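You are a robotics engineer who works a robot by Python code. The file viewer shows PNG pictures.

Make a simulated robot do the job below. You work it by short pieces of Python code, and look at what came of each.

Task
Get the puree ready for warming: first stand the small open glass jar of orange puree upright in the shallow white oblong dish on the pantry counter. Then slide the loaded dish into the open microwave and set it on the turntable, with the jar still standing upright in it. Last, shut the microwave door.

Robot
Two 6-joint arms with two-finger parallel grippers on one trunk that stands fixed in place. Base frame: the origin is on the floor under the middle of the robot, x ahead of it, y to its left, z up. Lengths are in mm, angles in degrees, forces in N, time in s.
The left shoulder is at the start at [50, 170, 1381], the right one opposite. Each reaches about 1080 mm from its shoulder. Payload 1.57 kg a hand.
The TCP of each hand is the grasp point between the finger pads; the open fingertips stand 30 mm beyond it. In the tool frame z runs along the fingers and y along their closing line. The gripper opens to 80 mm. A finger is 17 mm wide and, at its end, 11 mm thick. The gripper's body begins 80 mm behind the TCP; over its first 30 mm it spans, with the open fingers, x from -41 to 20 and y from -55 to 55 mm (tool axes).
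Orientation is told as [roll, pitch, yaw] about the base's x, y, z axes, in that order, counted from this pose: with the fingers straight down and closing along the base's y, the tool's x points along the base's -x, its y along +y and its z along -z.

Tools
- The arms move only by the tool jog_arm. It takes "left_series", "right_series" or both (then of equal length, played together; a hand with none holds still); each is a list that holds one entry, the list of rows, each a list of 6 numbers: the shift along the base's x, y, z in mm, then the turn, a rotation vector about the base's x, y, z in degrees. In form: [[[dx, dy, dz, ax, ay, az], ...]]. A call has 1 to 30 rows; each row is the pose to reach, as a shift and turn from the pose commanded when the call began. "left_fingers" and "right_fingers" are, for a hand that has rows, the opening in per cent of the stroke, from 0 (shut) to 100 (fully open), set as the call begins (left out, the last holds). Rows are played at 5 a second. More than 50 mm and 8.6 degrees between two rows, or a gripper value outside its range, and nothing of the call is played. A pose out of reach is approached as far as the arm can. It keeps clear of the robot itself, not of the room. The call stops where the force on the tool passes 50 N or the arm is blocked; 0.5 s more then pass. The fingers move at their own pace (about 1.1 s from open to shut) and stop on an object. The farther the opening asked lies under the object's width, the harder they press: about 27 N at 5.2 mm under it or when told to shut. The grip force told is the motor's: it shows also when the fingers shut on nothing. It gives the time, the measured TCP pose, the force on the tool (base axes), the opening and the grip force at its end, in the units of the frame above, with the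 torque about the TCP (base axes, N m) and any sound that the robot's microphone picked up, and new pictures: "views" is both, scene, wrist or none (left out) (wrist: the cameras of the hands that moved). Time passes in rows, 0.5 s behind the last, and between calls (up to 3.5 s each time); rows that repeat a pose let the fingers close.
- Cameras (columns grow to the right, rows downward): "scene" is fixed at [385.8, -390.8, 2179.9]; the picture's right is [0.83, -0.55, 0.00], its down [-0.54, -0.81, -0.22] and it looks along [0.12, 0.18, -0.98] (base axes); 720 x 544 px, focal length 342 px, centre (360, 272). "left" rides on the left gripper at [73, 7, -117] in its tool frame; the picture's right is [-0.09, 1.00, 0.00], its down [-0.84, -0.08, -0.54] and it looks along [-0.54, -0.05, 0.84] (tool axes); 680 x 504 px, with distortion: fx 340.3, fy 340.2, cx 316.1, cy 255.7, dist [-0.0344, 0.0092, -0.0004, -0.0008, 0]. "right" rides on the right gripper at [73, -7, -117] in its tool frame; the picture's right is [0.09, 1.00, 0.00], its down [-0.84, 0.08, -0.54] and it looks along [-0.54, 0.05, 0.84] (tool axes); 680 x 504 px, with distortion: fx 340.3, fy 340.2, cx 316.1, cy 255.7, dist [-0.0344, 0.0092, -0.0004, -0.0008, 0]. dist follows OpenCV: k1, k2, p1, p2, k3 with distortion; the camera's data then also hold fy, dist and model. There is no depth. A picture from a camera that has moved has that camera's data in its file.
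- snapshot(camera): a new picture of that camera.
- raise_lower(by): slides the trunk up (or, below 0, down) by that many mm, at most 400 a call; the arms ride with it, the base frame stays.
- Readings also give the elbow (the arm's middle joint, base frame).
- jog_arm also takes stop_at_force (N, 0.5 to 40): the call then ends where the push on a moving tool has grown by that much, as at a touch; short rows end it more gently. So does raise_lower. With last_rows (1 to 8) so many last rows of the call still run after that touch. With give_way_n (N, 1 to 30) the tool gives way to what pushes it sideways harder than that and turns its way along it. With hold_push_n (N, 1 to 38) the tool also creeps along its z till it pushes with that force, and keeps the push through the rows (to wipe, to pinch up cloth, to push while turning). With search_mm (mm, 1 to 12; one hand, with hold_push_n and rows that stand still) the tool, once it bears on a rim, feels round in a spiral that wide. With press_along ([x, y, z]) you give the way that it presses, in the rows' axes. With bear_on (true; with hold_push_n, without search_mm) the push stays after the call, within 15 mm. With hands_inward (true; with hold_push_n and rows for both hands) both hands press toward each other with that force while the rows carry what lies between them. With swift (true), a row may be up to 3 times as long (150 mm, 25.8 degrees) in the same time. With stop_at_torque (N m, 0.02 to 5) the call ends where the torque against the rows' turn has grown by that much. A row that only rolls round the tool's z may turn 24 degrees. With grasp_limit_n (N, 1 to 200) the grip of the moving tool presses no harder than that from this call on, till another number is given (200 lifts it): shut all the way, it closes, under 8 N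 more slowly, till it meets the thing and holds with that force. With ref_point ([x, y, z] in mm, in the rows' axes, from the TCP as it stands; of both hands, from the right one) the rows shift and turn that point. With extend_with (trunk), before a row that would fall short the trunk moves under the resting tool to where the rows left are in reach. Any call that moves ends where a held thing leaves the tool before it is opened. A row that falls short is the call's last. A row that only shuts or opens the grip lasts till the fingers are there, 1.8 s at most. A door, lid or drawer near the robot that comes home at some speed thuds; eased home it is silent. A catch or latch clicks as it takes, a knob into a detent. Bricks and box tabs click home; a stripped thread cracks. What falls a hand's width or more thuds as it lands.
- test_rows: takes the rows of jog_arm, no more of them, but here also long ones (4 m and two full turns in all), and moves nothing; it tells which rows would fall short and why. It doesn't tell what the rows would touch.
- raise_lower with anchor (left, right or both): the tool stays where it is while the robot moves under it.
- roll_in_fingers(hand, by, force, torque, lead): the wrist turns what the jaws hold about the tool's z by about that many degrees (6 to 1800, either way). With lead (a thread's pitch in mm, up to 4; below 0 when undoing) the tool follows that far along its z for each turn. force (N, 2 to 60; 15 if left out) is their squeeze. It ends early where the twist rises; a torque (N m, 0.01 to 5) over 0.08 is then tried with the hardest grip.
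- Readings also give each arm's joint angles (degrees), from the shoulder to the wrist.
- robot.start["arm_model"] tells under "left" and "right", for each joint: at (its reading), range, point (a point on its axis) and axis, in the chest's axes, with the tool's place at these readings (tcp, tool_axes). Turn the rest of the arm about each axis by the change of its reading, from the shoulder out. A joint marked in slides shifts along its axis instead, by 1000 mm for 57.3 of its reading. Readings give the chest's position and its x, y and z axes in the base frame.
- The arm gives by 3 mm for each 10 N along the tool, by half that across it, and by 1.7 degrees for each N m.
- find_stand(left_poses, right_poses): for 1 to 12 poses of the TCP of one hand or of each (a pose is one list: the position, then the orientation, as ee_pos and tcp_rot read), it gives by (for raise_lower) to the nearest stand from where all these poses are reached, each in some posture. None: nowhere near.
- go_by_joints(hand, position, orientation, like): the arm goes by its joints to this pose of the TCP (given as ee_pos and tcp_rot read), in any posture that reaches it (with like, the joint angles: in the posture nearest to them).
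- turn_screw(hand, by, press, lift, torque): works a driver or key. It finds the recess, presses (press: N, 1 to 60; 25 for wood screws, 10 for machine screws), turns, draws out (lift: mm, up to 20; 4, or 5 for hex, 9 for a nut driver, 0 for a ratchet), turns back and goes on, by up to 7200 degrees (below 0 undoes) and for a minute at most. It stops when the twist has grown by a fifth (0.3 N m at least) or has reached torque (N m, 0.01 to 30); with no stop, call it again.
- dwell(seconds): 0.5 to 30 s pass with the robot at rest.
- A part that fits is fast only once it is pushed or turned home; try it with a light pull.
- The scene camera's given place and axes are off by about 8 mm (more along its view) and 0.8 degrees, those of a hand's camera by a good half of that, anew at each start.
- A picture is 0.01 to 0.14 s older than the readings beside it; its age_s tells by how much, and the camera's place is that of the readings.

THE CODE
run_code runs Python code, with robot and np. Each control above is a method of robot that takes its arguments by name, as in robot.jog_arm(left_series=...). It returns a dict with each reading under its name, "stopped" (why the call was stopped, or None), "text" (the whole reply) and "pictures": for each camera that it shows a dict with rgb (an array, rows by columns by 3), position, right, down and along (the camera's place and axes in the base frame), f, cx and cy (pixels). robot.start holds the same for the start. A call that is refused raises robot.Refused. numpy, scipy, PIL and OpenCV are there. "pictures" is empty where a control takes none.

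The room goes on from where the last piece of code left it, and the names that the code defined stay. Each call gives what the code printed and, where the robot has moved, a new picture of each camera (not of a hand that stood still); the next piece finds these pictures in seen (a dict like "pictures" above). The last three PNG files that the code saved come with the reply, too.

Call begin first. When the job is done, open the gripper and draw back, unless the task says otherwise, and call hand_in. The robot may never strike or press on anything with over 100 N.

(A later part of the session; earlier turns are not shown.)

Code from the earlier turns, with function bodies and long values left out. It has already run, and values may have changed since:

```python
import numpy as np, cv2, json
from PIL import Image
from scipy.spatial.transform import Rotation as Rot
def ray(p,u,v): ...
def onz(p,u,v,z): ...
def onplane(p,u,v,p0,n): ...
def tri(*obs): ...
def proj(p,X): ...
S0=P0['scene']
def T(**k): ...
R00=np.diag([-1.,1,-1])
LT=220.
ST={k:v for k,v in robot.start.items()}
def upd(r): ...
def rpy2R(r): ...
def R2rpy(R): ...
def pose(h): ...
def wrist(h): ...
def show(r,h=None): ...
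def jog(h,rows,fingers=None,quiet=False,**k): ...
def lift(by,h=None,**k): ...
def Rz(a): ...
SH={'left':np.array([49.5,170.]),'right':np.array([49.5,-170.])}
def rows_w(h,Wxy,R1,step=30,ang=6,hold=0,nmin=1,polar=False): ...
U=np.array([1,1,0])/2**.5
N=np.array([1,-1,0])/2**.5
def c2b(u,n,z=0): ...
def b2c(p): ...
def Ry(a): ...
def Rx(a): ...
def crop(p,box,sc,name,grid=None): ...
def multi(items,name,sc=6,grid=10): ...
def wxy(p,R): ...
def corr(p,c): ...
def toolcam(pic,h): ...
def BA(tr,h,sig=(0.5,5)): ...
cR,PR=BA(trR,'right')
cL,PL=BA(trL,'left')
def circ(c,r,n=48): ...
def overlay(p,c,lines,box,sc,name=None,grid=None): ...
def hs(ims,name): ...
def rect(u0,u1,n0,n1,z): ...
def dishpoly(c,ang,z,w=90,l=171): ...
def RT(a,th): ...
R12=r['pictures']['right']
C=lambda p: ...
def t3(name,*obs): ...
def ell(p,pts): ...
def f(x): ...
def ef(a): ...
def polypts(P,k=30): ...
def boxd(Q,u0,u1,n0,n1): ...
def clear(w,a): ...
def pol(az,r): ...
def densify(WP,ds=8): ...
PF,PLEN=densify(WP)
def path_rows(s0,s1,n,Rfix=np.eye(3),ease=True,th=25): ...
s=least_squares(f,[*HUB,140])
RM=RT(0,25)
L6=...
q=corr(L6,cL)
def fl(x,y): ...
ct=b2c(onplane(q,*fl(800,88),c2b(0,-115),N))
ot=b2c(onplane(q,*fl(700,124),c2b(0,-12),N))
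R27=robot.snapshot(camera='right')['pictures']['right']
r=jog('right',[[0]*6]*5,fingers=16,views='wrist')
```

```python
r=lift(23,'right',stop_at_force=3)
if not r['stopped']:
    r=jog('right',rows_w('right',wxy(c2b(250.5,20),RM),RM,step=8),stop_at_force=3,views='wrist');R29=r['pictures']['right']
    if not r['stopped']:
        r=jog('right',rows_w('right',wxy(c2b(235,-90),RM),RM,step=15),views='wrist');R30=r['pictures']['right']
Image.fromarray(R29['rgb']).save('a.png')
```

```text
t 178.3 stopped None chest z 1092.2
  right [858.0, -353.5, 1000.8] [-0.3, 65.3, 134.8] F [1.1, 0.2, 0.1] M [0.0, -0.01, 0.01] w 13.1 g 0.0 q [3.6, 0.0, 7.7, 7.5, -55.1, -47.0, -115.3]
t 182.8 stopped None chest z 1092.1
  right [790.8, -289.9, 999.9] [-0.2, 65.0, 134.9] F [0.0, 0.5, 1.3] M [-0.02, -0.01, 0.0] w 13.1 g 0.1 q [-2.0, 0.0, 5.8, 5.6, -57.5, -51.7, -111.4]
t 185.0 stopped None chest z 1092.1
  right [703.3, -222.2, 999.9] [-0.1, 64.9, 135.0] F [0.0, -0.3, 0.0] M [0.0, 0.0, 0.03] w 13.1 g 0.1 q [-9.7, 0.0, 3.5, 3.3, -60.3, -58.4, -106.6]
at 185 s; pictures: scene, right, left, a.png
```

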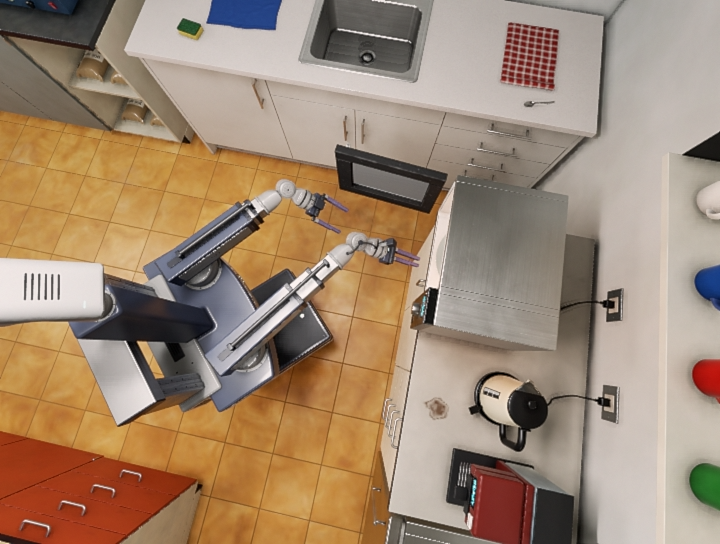

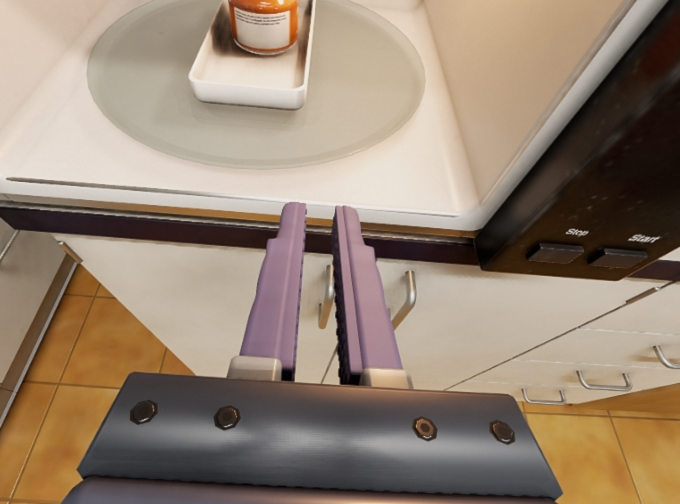

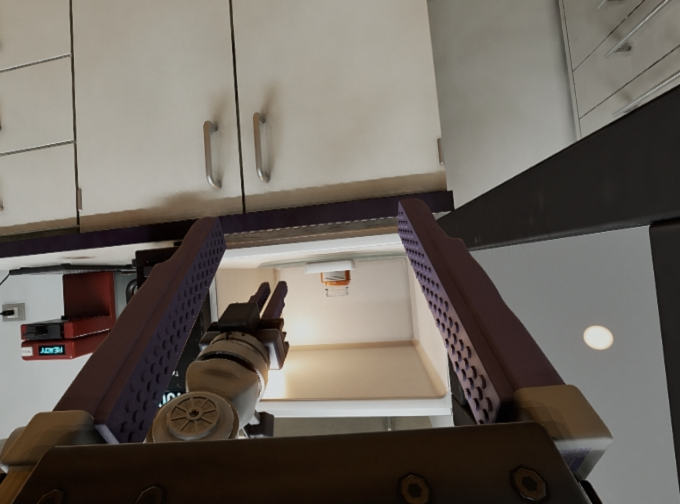

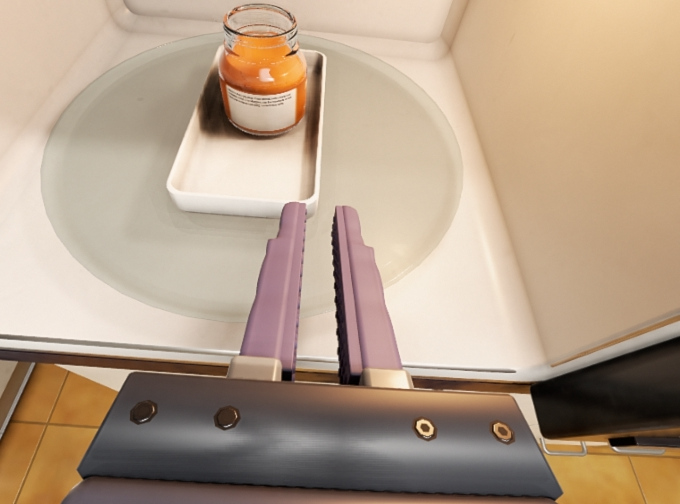

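```python
lift(1280-ST['chest position'][2])
r=jog('left',rows_w('left',(462,215),Rz(-20)@R00))
r=jog('left',rows_w('left',SH['left']+450*np.array([np.cos(.62),np.sin(.62)]),Rz(-20)@R00,polar=True),fingers=0,grasp_limit_n=10)
r=jog('right',rows_w('right',c2b(251,-400),RT(0,10)),views='wrist');R31=r['pictures']['right']
r=jog('right',rows_w('right',c2b(251,-400),RT(0,25)))
r=jog('right',path_rows(PLEN,130,30),fingers=100)
def RB(a,th):
    "tool pointing a deg left of N, th below level, camera underneath"
    return Rz(a-45)@Ry(-(90-th))@R00
r=jog('left',rows_w('left',c2b(760,-480),RB(-50,55),polar=True),views='both');L8=r['pictures']['left']
Image.fromarray(R31['rgb']).save('a.png')
```

```text
t 187.7 stopped None chest z 1280.8
  left [571.6, 71.6, 1153.7] [0.0, -55.1, -51.8] F [-0.5, -0.8, -0.4] M [0.02, 0.01, 0.0] w 79.9 g 0.2 q [6.1, 0.0, 0.3, 0.4, 50.6, -64.2, -70.3]
  right [704.3, -223.2, 1187.9] [-0.1, 65.0, 135.0] F [-0.5, 0.3, -0.7] M [-0.06, -0.03, 0.02] w 13.1 g 0.2 q [-9.7, 0.0, 3.5, 3.3, -60.3, -58.4, -106.6]
t 190.3 stopped None chest z 1281.3
  left [461.8, 216.3, 1059.4] [-0.1, -0.1, -19.9] F [0.0, -0.4, 0.5] M [-0.03, 0.0, -0.03] w 79.9 g 0.0 q [6.4, 0.0, 0.4, 0.5, 0.2, -90.1, -26.4]
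t 193.1 stopped None chest z 1281.3
  left [415.3, 430.8, 1059.1] [0.3, 0.1, -20.0] F [-0.3, -0.5, 0.3] M [-0.01, 0.0, 0.02] w 44.1 g 0.0 q [35.4, 0.0, 1.4, 1.4, -0.2, -89.8, -55.4]
t 194.8 stopped None chest z 1281.3
  right [648.0, -145.6, 1242.5] [-1.2, 80.2, 133.9] F [0.7, 1.1, 0.1] M [0.02, -0.01, 0.01] w 13.1 g 0.0 q [-21.6, 0.0, 2.3, 2.1, -79.2, -66.9, -94.0]
t 196.8 stopped None chest z 1281.3
  right [637.1, -133.8, 1186.8] [0.7, 65.0, 135.7] F [0.6, 0.0, -0.4] M [0.01, 0.0, -0.01] w 13.1 g 0.0 q [-21.5, 0.0, 2.4, 2.2, -63.0, -68.9, -100.7]
t 203.9 stopped None chest z 1281.3
  right [467.5, -584.7, 1186.6] [0.8, 65.0, 111.1] F [0.0, -0.4, 0.6] M [-0.02, -0.03, 0.01] w 79.8 g 0.1 q [33.1, 0.0, 0.6, 0.4, -51.9, -43.4, -120.1]
t 208.4 stopped None chest z 1280.7
  left [790.7, 299.0, 1100.3] [0.4, -34.8, -95.4] F [-0.1, -0.1, 0.4] M [0.0, -0.02, 0.0] w 0.0 g 4.8 q [18.7, 0.0, 11.2, 11.3, 32.5, -103.1, -110.1]
at 208 s; pictures: scene, right, left, a.png
```

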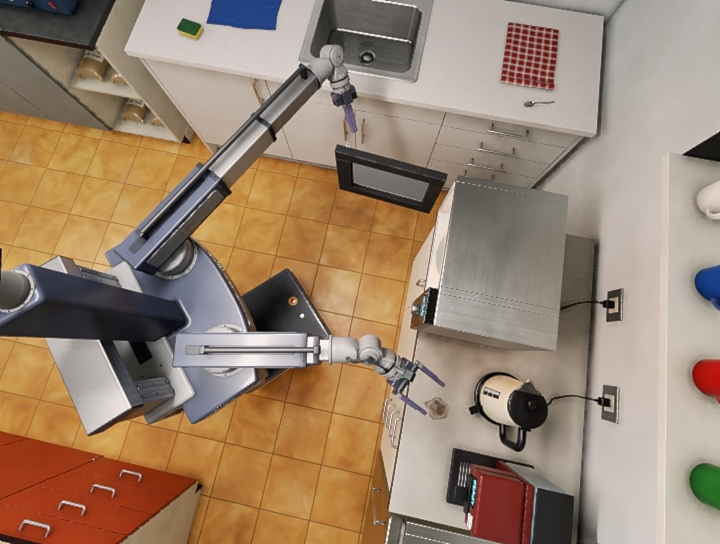

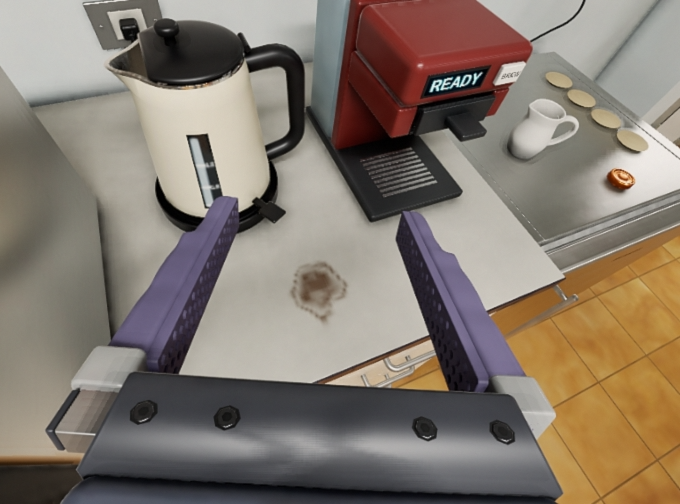

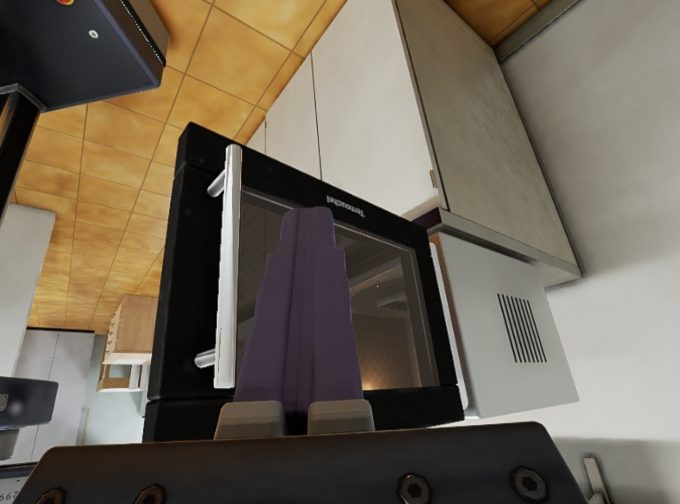

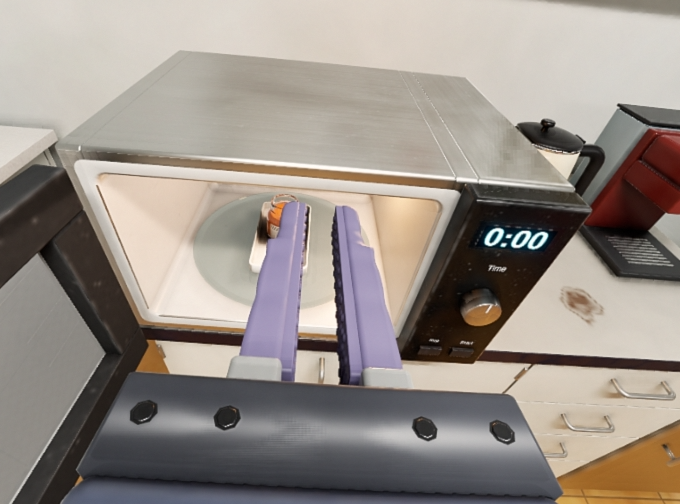

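```python
q=corr(L8,cL)
crop(L8,(120,100,500,460),3.5,'a.png',20)
print('free bottom outer',b2c(onz(q,192,121,915)),'hinge bottom',b2c(onz(q,427,228,915)))
print('hinge top',b2c(tri((q,464,423),(C(R31),24,168))[0]),b2c(tri((q,464,423),(C(R12),60,164))[0]))
p0=c2b(485,-45);nn=U*np.cos(np.radians(3.5))+N*np.sin(np.radians(3.5))
for nm,uv in dict(freebot=(192,121),hingebot=(427,228),hingetop=(464,423),seamtop_free=(155,402),seamtop_h=(458,384),win_h_top=(438,386),post_lo=(212,191),post_hi=(200,360),win_lo=(415,251)).items(): print(nm,b2c(onplane(q,*uv,p0,nn)))
print('R31 door top',[b2c(onz(C(R31),u,v,1186)) for u,v in [(32,165),(65,168),(0,183),(0,235)]])
```

```text
free bottom outer [ 517.2 -414.3  915. ] hinge bottom [476.  -36.2 915. ]
hinge top [ 486.7  -58.3 1192.9] [ 481.2  -50.  1194.7]
freebot [ 507.5 -412.3  905.8]
hingebot [485.3 -49.9 922.5]
hingetop [ 485.6  -55.3 1194.9]
seamtop_free [ 507.8 -417.9 1148.5]
seamtop_h [ 485.4  -51.5 1149.2]
win_h_top [ 488.2  -96.8 1149.8]
post_lo [ 506.  -388.5  975.1]
post_hi [ 506.1 -389.5 1121.3]
win_lo [488.  -93.4 970.5]
R31 door top [array([ 490.6,  -45. , 1186. ]), array([ 462.5,  -45.8, 1186. ]), array([ 497. ,  -74.3, 1186. ]), array([ 456.6, -132.5, 1186. ])]
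at 208 s; pictures: a.png
```

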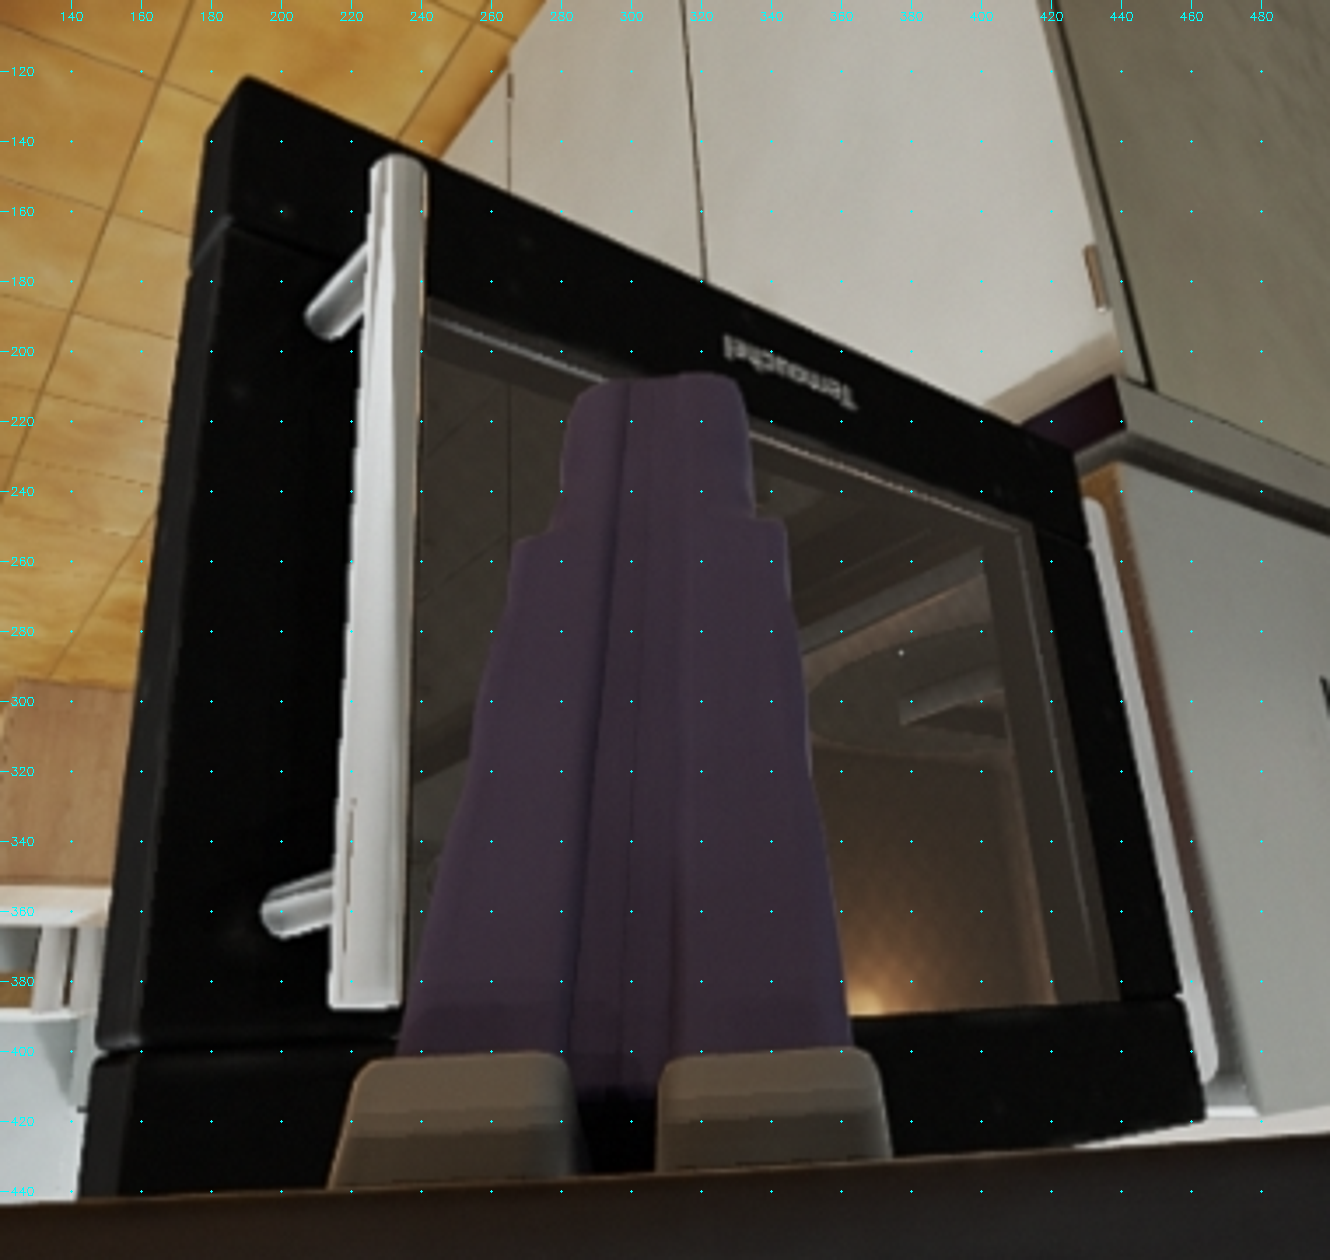

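```python
H=np.array([487.,-42]);RHO=280;TH=45
def doorpose(phi,gap=0):
    f_=np.radians(phi);d=np.array([-np.cos(f_),-np.sin(f_)]);m=np.array([np.sin(f_),-np.cos(f_)])
    a=-55*max(phi,0)/93;R=RB(a,TH)
    off=6*np.cos(np.radians(phi+a))+8*abs(np.sin(np.radians(phi+a)))
    tip=c2b(*(H+RHO*d+(off+gap)*m))
    return (tip-250*R[:,2])[:2],R
def door_rows(seq):
    p0,R0_=pose('left');zc=wrist('left')[2];rows=[]
    for phi,gap in seq:
        W,R=doorpose(phi,gap);p=np.r_[W,zc]+LT*R[:,2]
        rows.append([*map(float,p-p0),*map(float,np.degrees(Rot.from_matrix(R@R0_.T).as_rotvec()))])
    return rows
lift(1336-ST['chest position'][2],'left')
W,R=doorpose(93,25)
r=jog('left',rows_w('left',W,R,step=15))
p,R=pose('left');print('tip',b2c(p+30*R[:,2]))
rows=door_rows([(93,g) for g in (17,9,2)]+[(x,0) for x in np.arange(91,59,-2.)])
T(left_series=[door_rows([(x,0) for x in np.arange(91,-3,-4.)])])
r=jog('left',rows,stop_at_force=10)
```

```text
t 209.6 stopped None chest z 1336.5
  left [791.2, 298.6, 1154.5] [0.4, -35.2, -95.3] F [-0.3, -0.2, -0.1] M [0.02, 0.02, -0.02] w 0.0 g 5.1 q [18.7, 0.0, 11.2, 11.3, 32.8, -103.2, -110.0]
t 212.0 stopped None chest z 1336.5
  left [757.9, 172.8, 1179.9] [0.2, -44.6, -100.0] F [-1.2, -0.2, 0.2] M [-0.01, 0.01, -0.05] w 0.0 g 5.3 q [12.0, 0.0, 10.0, 10.0, 42.6, -105.0, -105.9]
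tip [ 536.3 -319.4 1158.5]
every row is in reach
t 219.9 stopped None chest z 1336.5
  left [644.2, 27.7, 1180.7] [-0.5, -45.1, -81.0] F [0.5, 0.8, -0.9] M [-0.01, 0.02, 0.01] w 0.0 g 4.1 q [1.2, 0.0, 4.9, 4.9, 44.9, -84.9, -84.5]
at 220 s; pictures: scene, right, left
```

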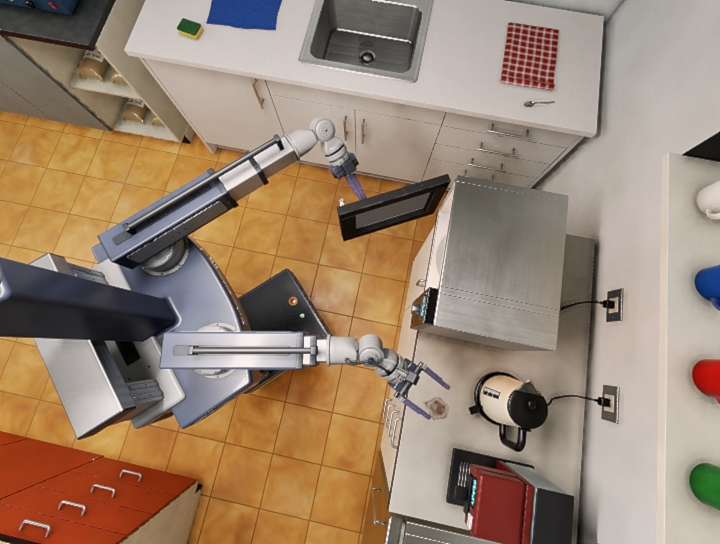

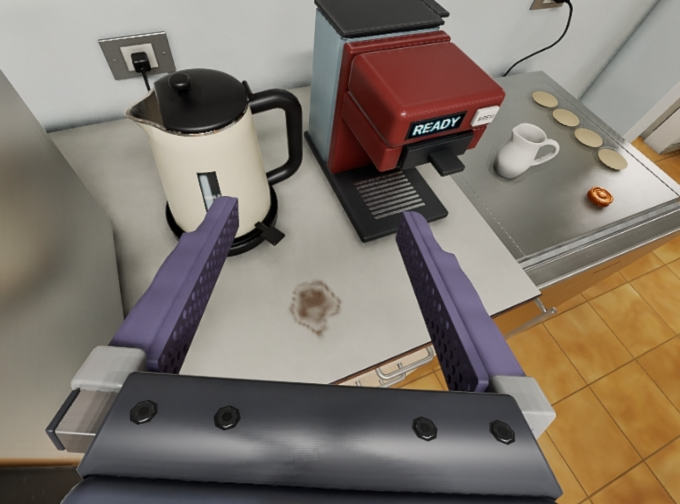

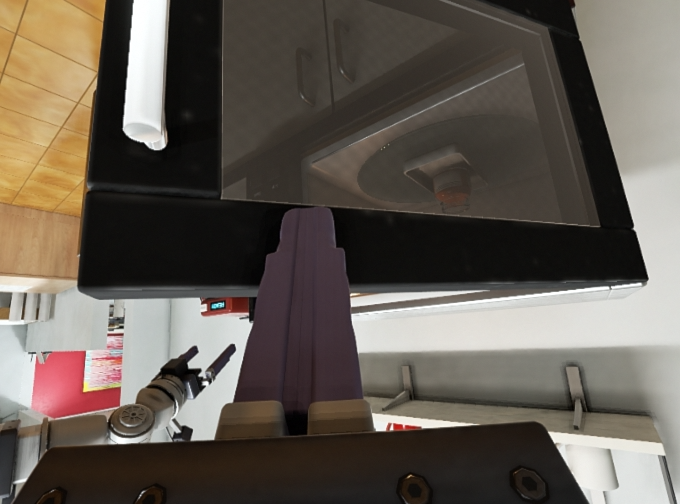

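```python
r=jog('left',door_rows([(x,0) for x in np.arange(59,6,-2.)]),stop_at_force=10)
p,R=pose('left');print('tip',b2c(p+30*R[:,2]))
```

```text
t 231.2 stopped None chest z 1335.0
  left [678.2, -230.8, 1179.8] [0.2, -44.9, -49.3] F [0.5, -0.3, -0.1] M [-0.02, 0.01, 0.0] w 0.0 g 4.3 q [-28.3, 0.0, 5.6, 5.7, 19.5, -48.7, -28.3]
tip [ 210.2  -81.4 1158.5]
at 231 s; pictures: scene, left
```

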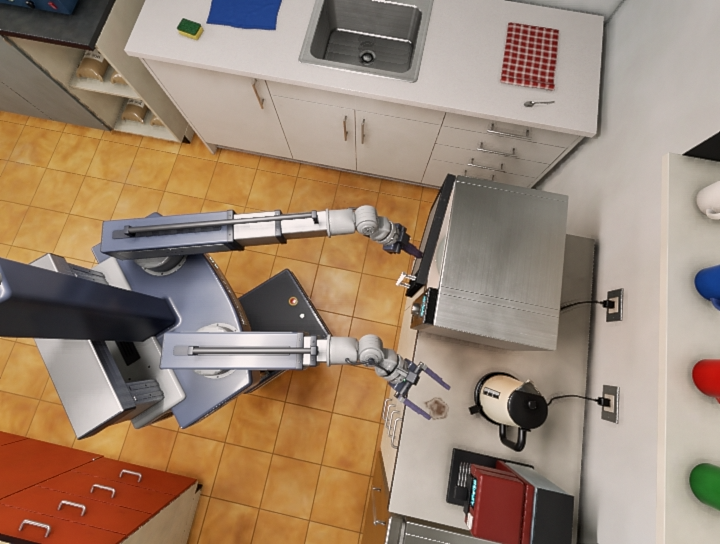

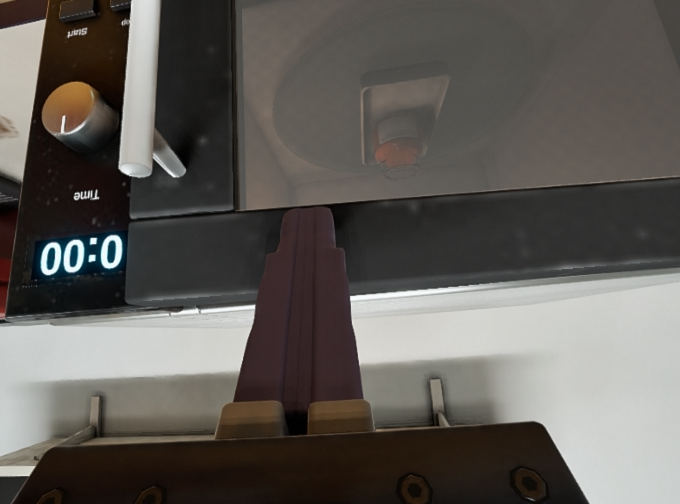

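```python
r=jog('left',door_rows([(x,0) for x in np.arange(6.5,-2.1,-0.5)]),stop_at_force=12,quiet=True)
print(r['text'])
p,R=pose('left');print('tip',b2c(p+30*R[:,2]))
```

```text
t: 235.2
left_ee_pos: [696.8, -256.3, 1178.8]
left_tcp_rot: [0.2, -44.6, -45.2]
left_ft_force: [-4.1, 2.9, -2.1]
left_moment: [0.07, 0.09, 0.01]
left_gripper_width: 0.0
left_grip_force: 4.5
left_joint angles: [-30.5, 0.0, 6.4, 6.4, 13.9, -47.1, -20.1]
left_elbow: [499.3, -98.3, 1336.4]
right_ee_pos: [468.1, -586.8, 1241.8]
right_tcp_rot: [-0.1, 64.7, 110.2]
right_ft_force: [-1.0, 0.0, 1.0]
right_moment: [-0.02, 0.02, 0.04]
right_gripper_width: 79.8
right_grip_force: 0.1
right_joint angles: [33.3, 0.0, 0.6, 0.4, -51.5, -43.3, -120.0]
right_elbow: [315.1, -342.9, 1336.3]
left joints allow a turn about the tool's z of: [150.0, -190.0]
trunk travel left (down, up): [-841.0, 129.0]
chest position: [-1.0, 0.7, 1334.9]
chest axes: [[1.0, -0.0001, 0.0001], [0.0001, 1.0, 0.0005], [-0.0001, -0.0005, 1.0]]
heard: click
stopped in row 18 (left hand): the force on the tool changed by as much as was asked; the commanded pose now lies on the row's line, as far along as the tool got
tip [ 206.9  -50.3 1157.4]
at 235 s; pictures: scene, left
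```

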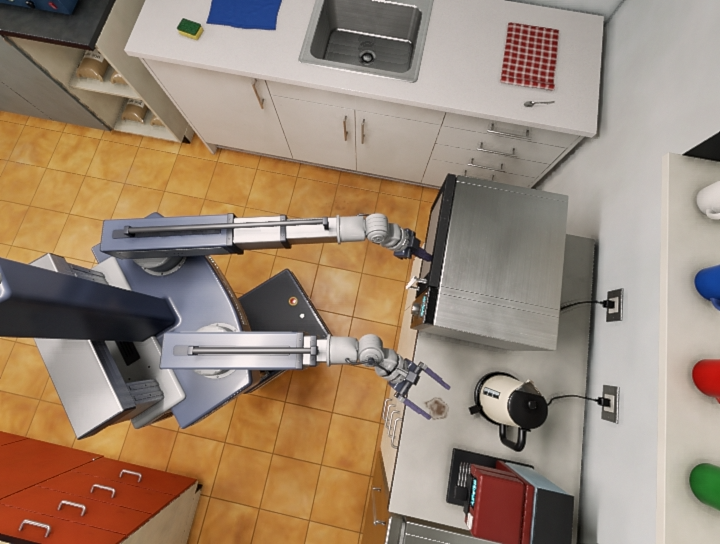

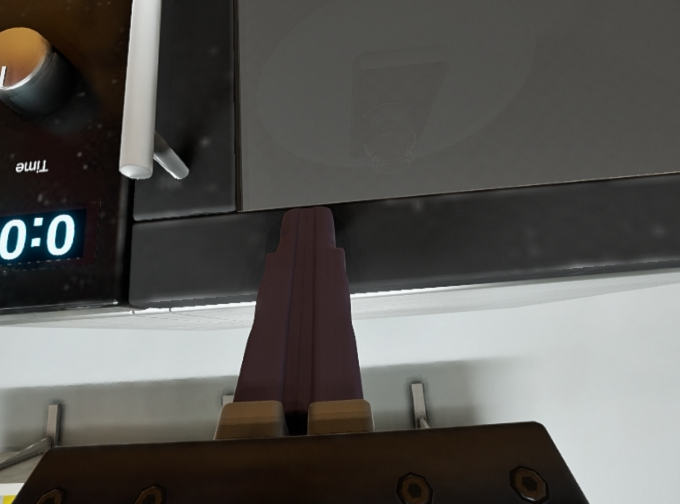

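```python
L9=seen['left']
r=jog('left',rows_w('left',wrist('left')[:2]-60*N[:2],RB(0,45),step=15))
r=jog('left',rows_w('left',wrist('left')[:2]-90*N[:2]+50*U[:2],RB(0,35),step=20,hold=6),fingers=100,grasp_limit_n=200)
r=upd(robot.dwell(seconds=2));print([l for l in r['text'].split('\n') if 'heard' in l]);show(r)
L10=robot.snapshot(camera='left')['pictures']['left'];S9=robot.snapshot(camera='scene')['pictures']['scene']
im=L9['rgb'][20:195,250:560].astype(float);im=cv2.GaussianBlur(im,(0,0),1.0);lo,hi=np.percentile(im,[1,99.7])
Image.fromarray(np.clip((im-lo)/(hi-lo)*255,0,255).astype(np.uint8)[::-1,::-1].copy()).resize((930,525)).save('a.png')
multi([(S0,(380,150,620,544)),(S9,(380,150,620,544))],'b.png',3,None)
```

```text
t 237.4 stopped None chest z 1335.0
  left [655.0, -215.0, 1180.5] [-0.3, -45.5, -44.6] F [-0.1, 0.2, 0.3] M [0.0, 0.01, -0.01] w 0.0 g 4.5 q [-28.9, 0.0, 4.7, 4.8, 15.8, -46.7, -22.0]
t 240.1 stopped None chest z 1335.0
  left [644.5, -132.4, 1209.4] [0.3, -54.9, -45.1] F [0.3, -0.8, 0.5] M [0.02, 0.01, 0.04] w 80.1 g 0.0 q [-20.6, 0.0, 2.8, 2.8, 30.3, -41.6, -38.2]
[]
t 242.1 stopped None chest z 1335.0
  left [644.5, -132.4, 1209.4] [0.3, -54.9, -45.1] F [0.3, 0.4, -0.5] M [0.01, 0.01, 0.01] w 80.1 g 0.1 q [-20.6, 0.0, 2.8, 2.8, 30.3, -41.6, -38.2]
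  right [468.3, -586.8, 1240.7] [-0.1, 64.7, 110.3] F [-0.5, 0.2, 0.2] M [0.02, -0.03, -0.02] w 79.8 g 0.0 q [33.3, 0.0, 0.6, 0.4, -51.5, -43.3, -120.0]
at 242 s; pictures: scene, left, a.png, b.png
```

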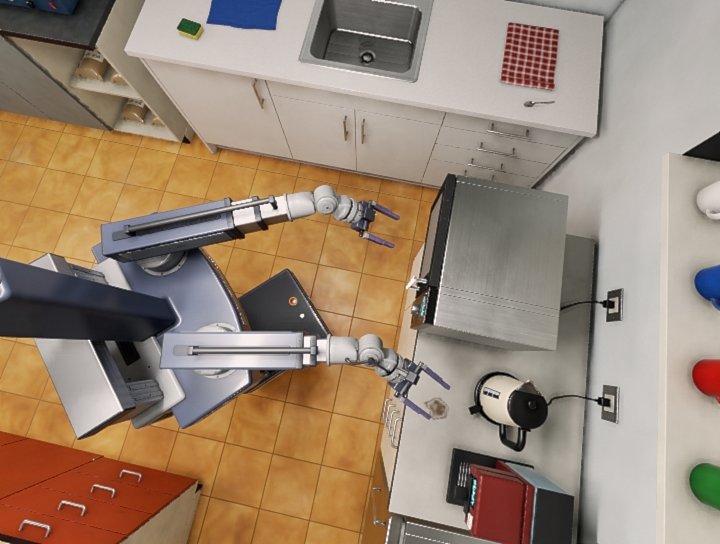

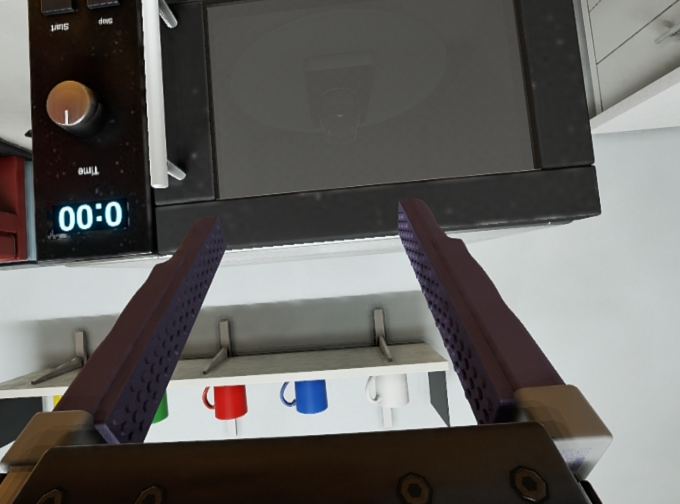

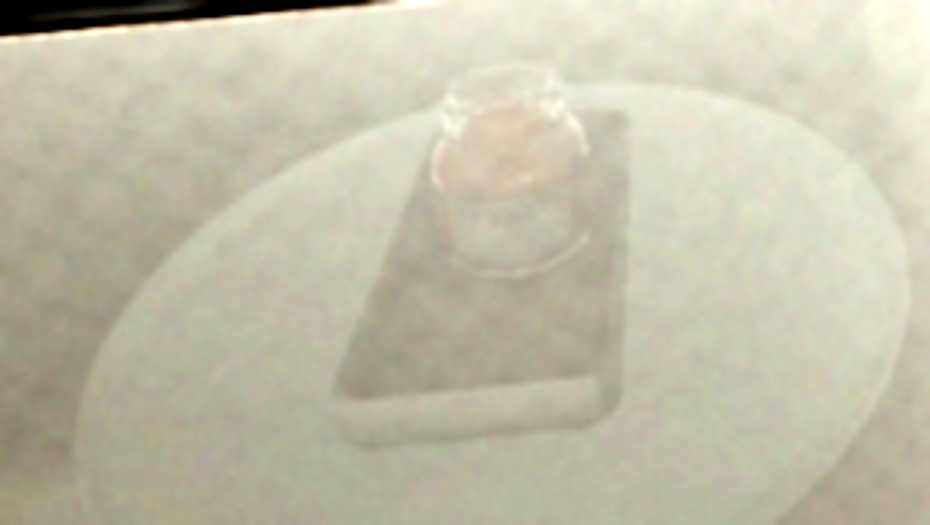

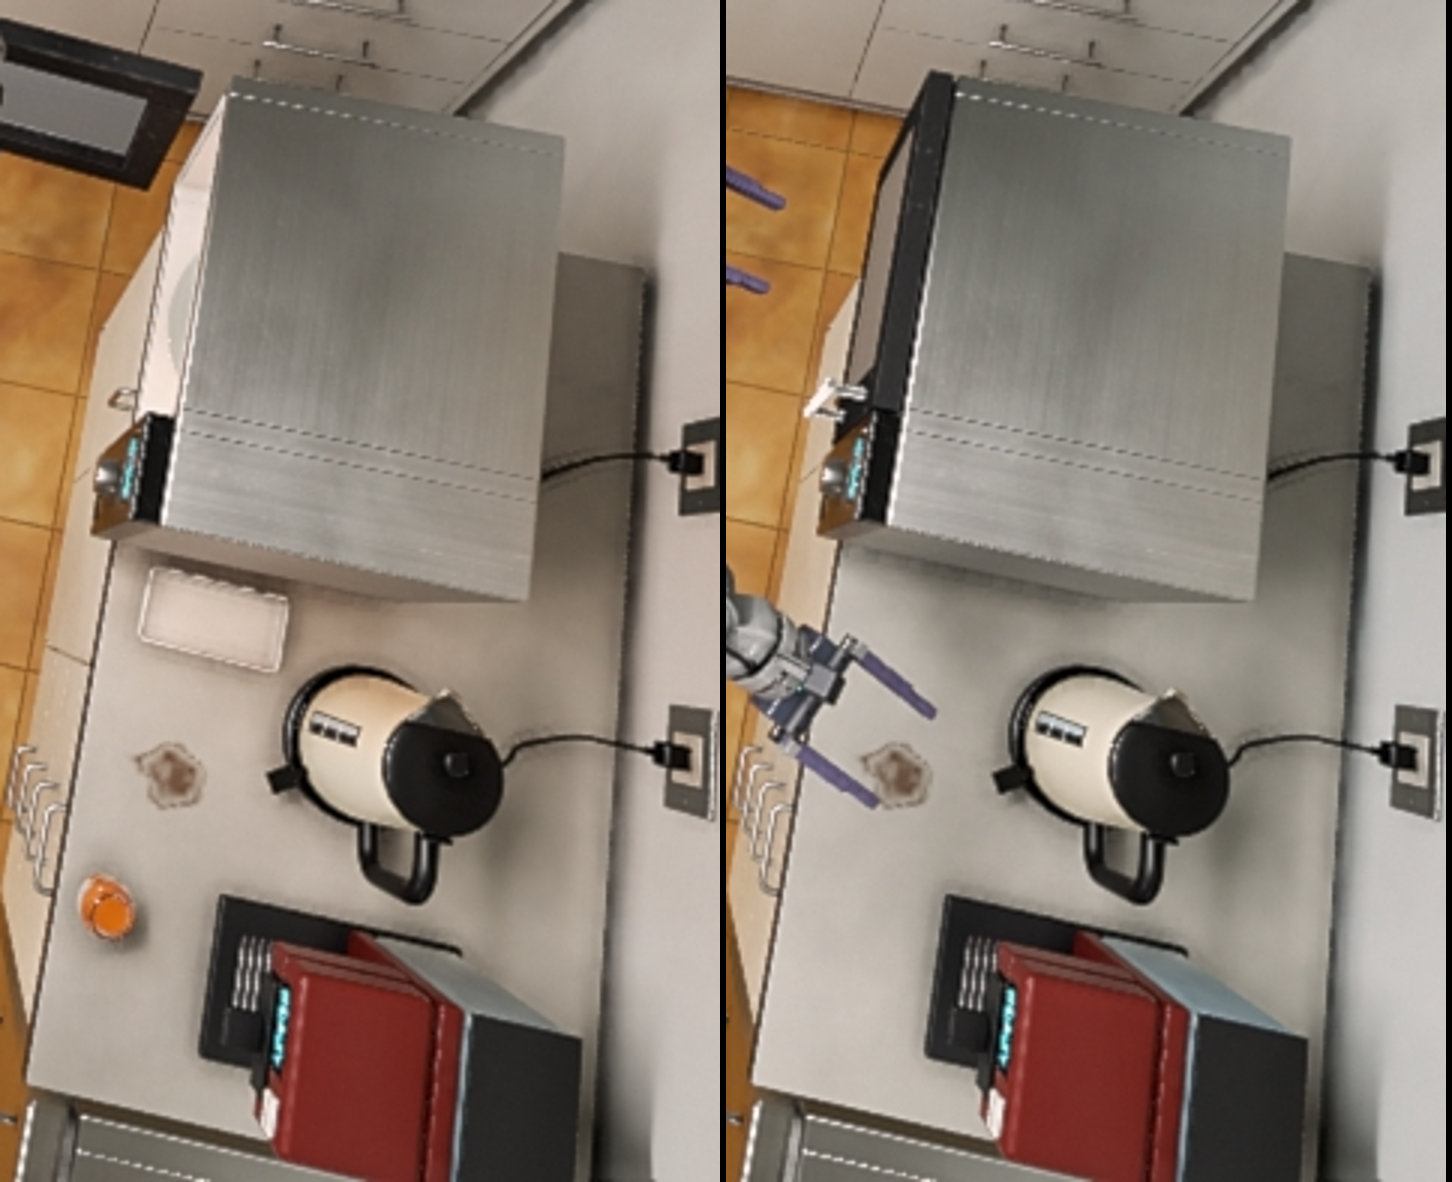

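Request:
hand_in()

```text
Handed in.
```

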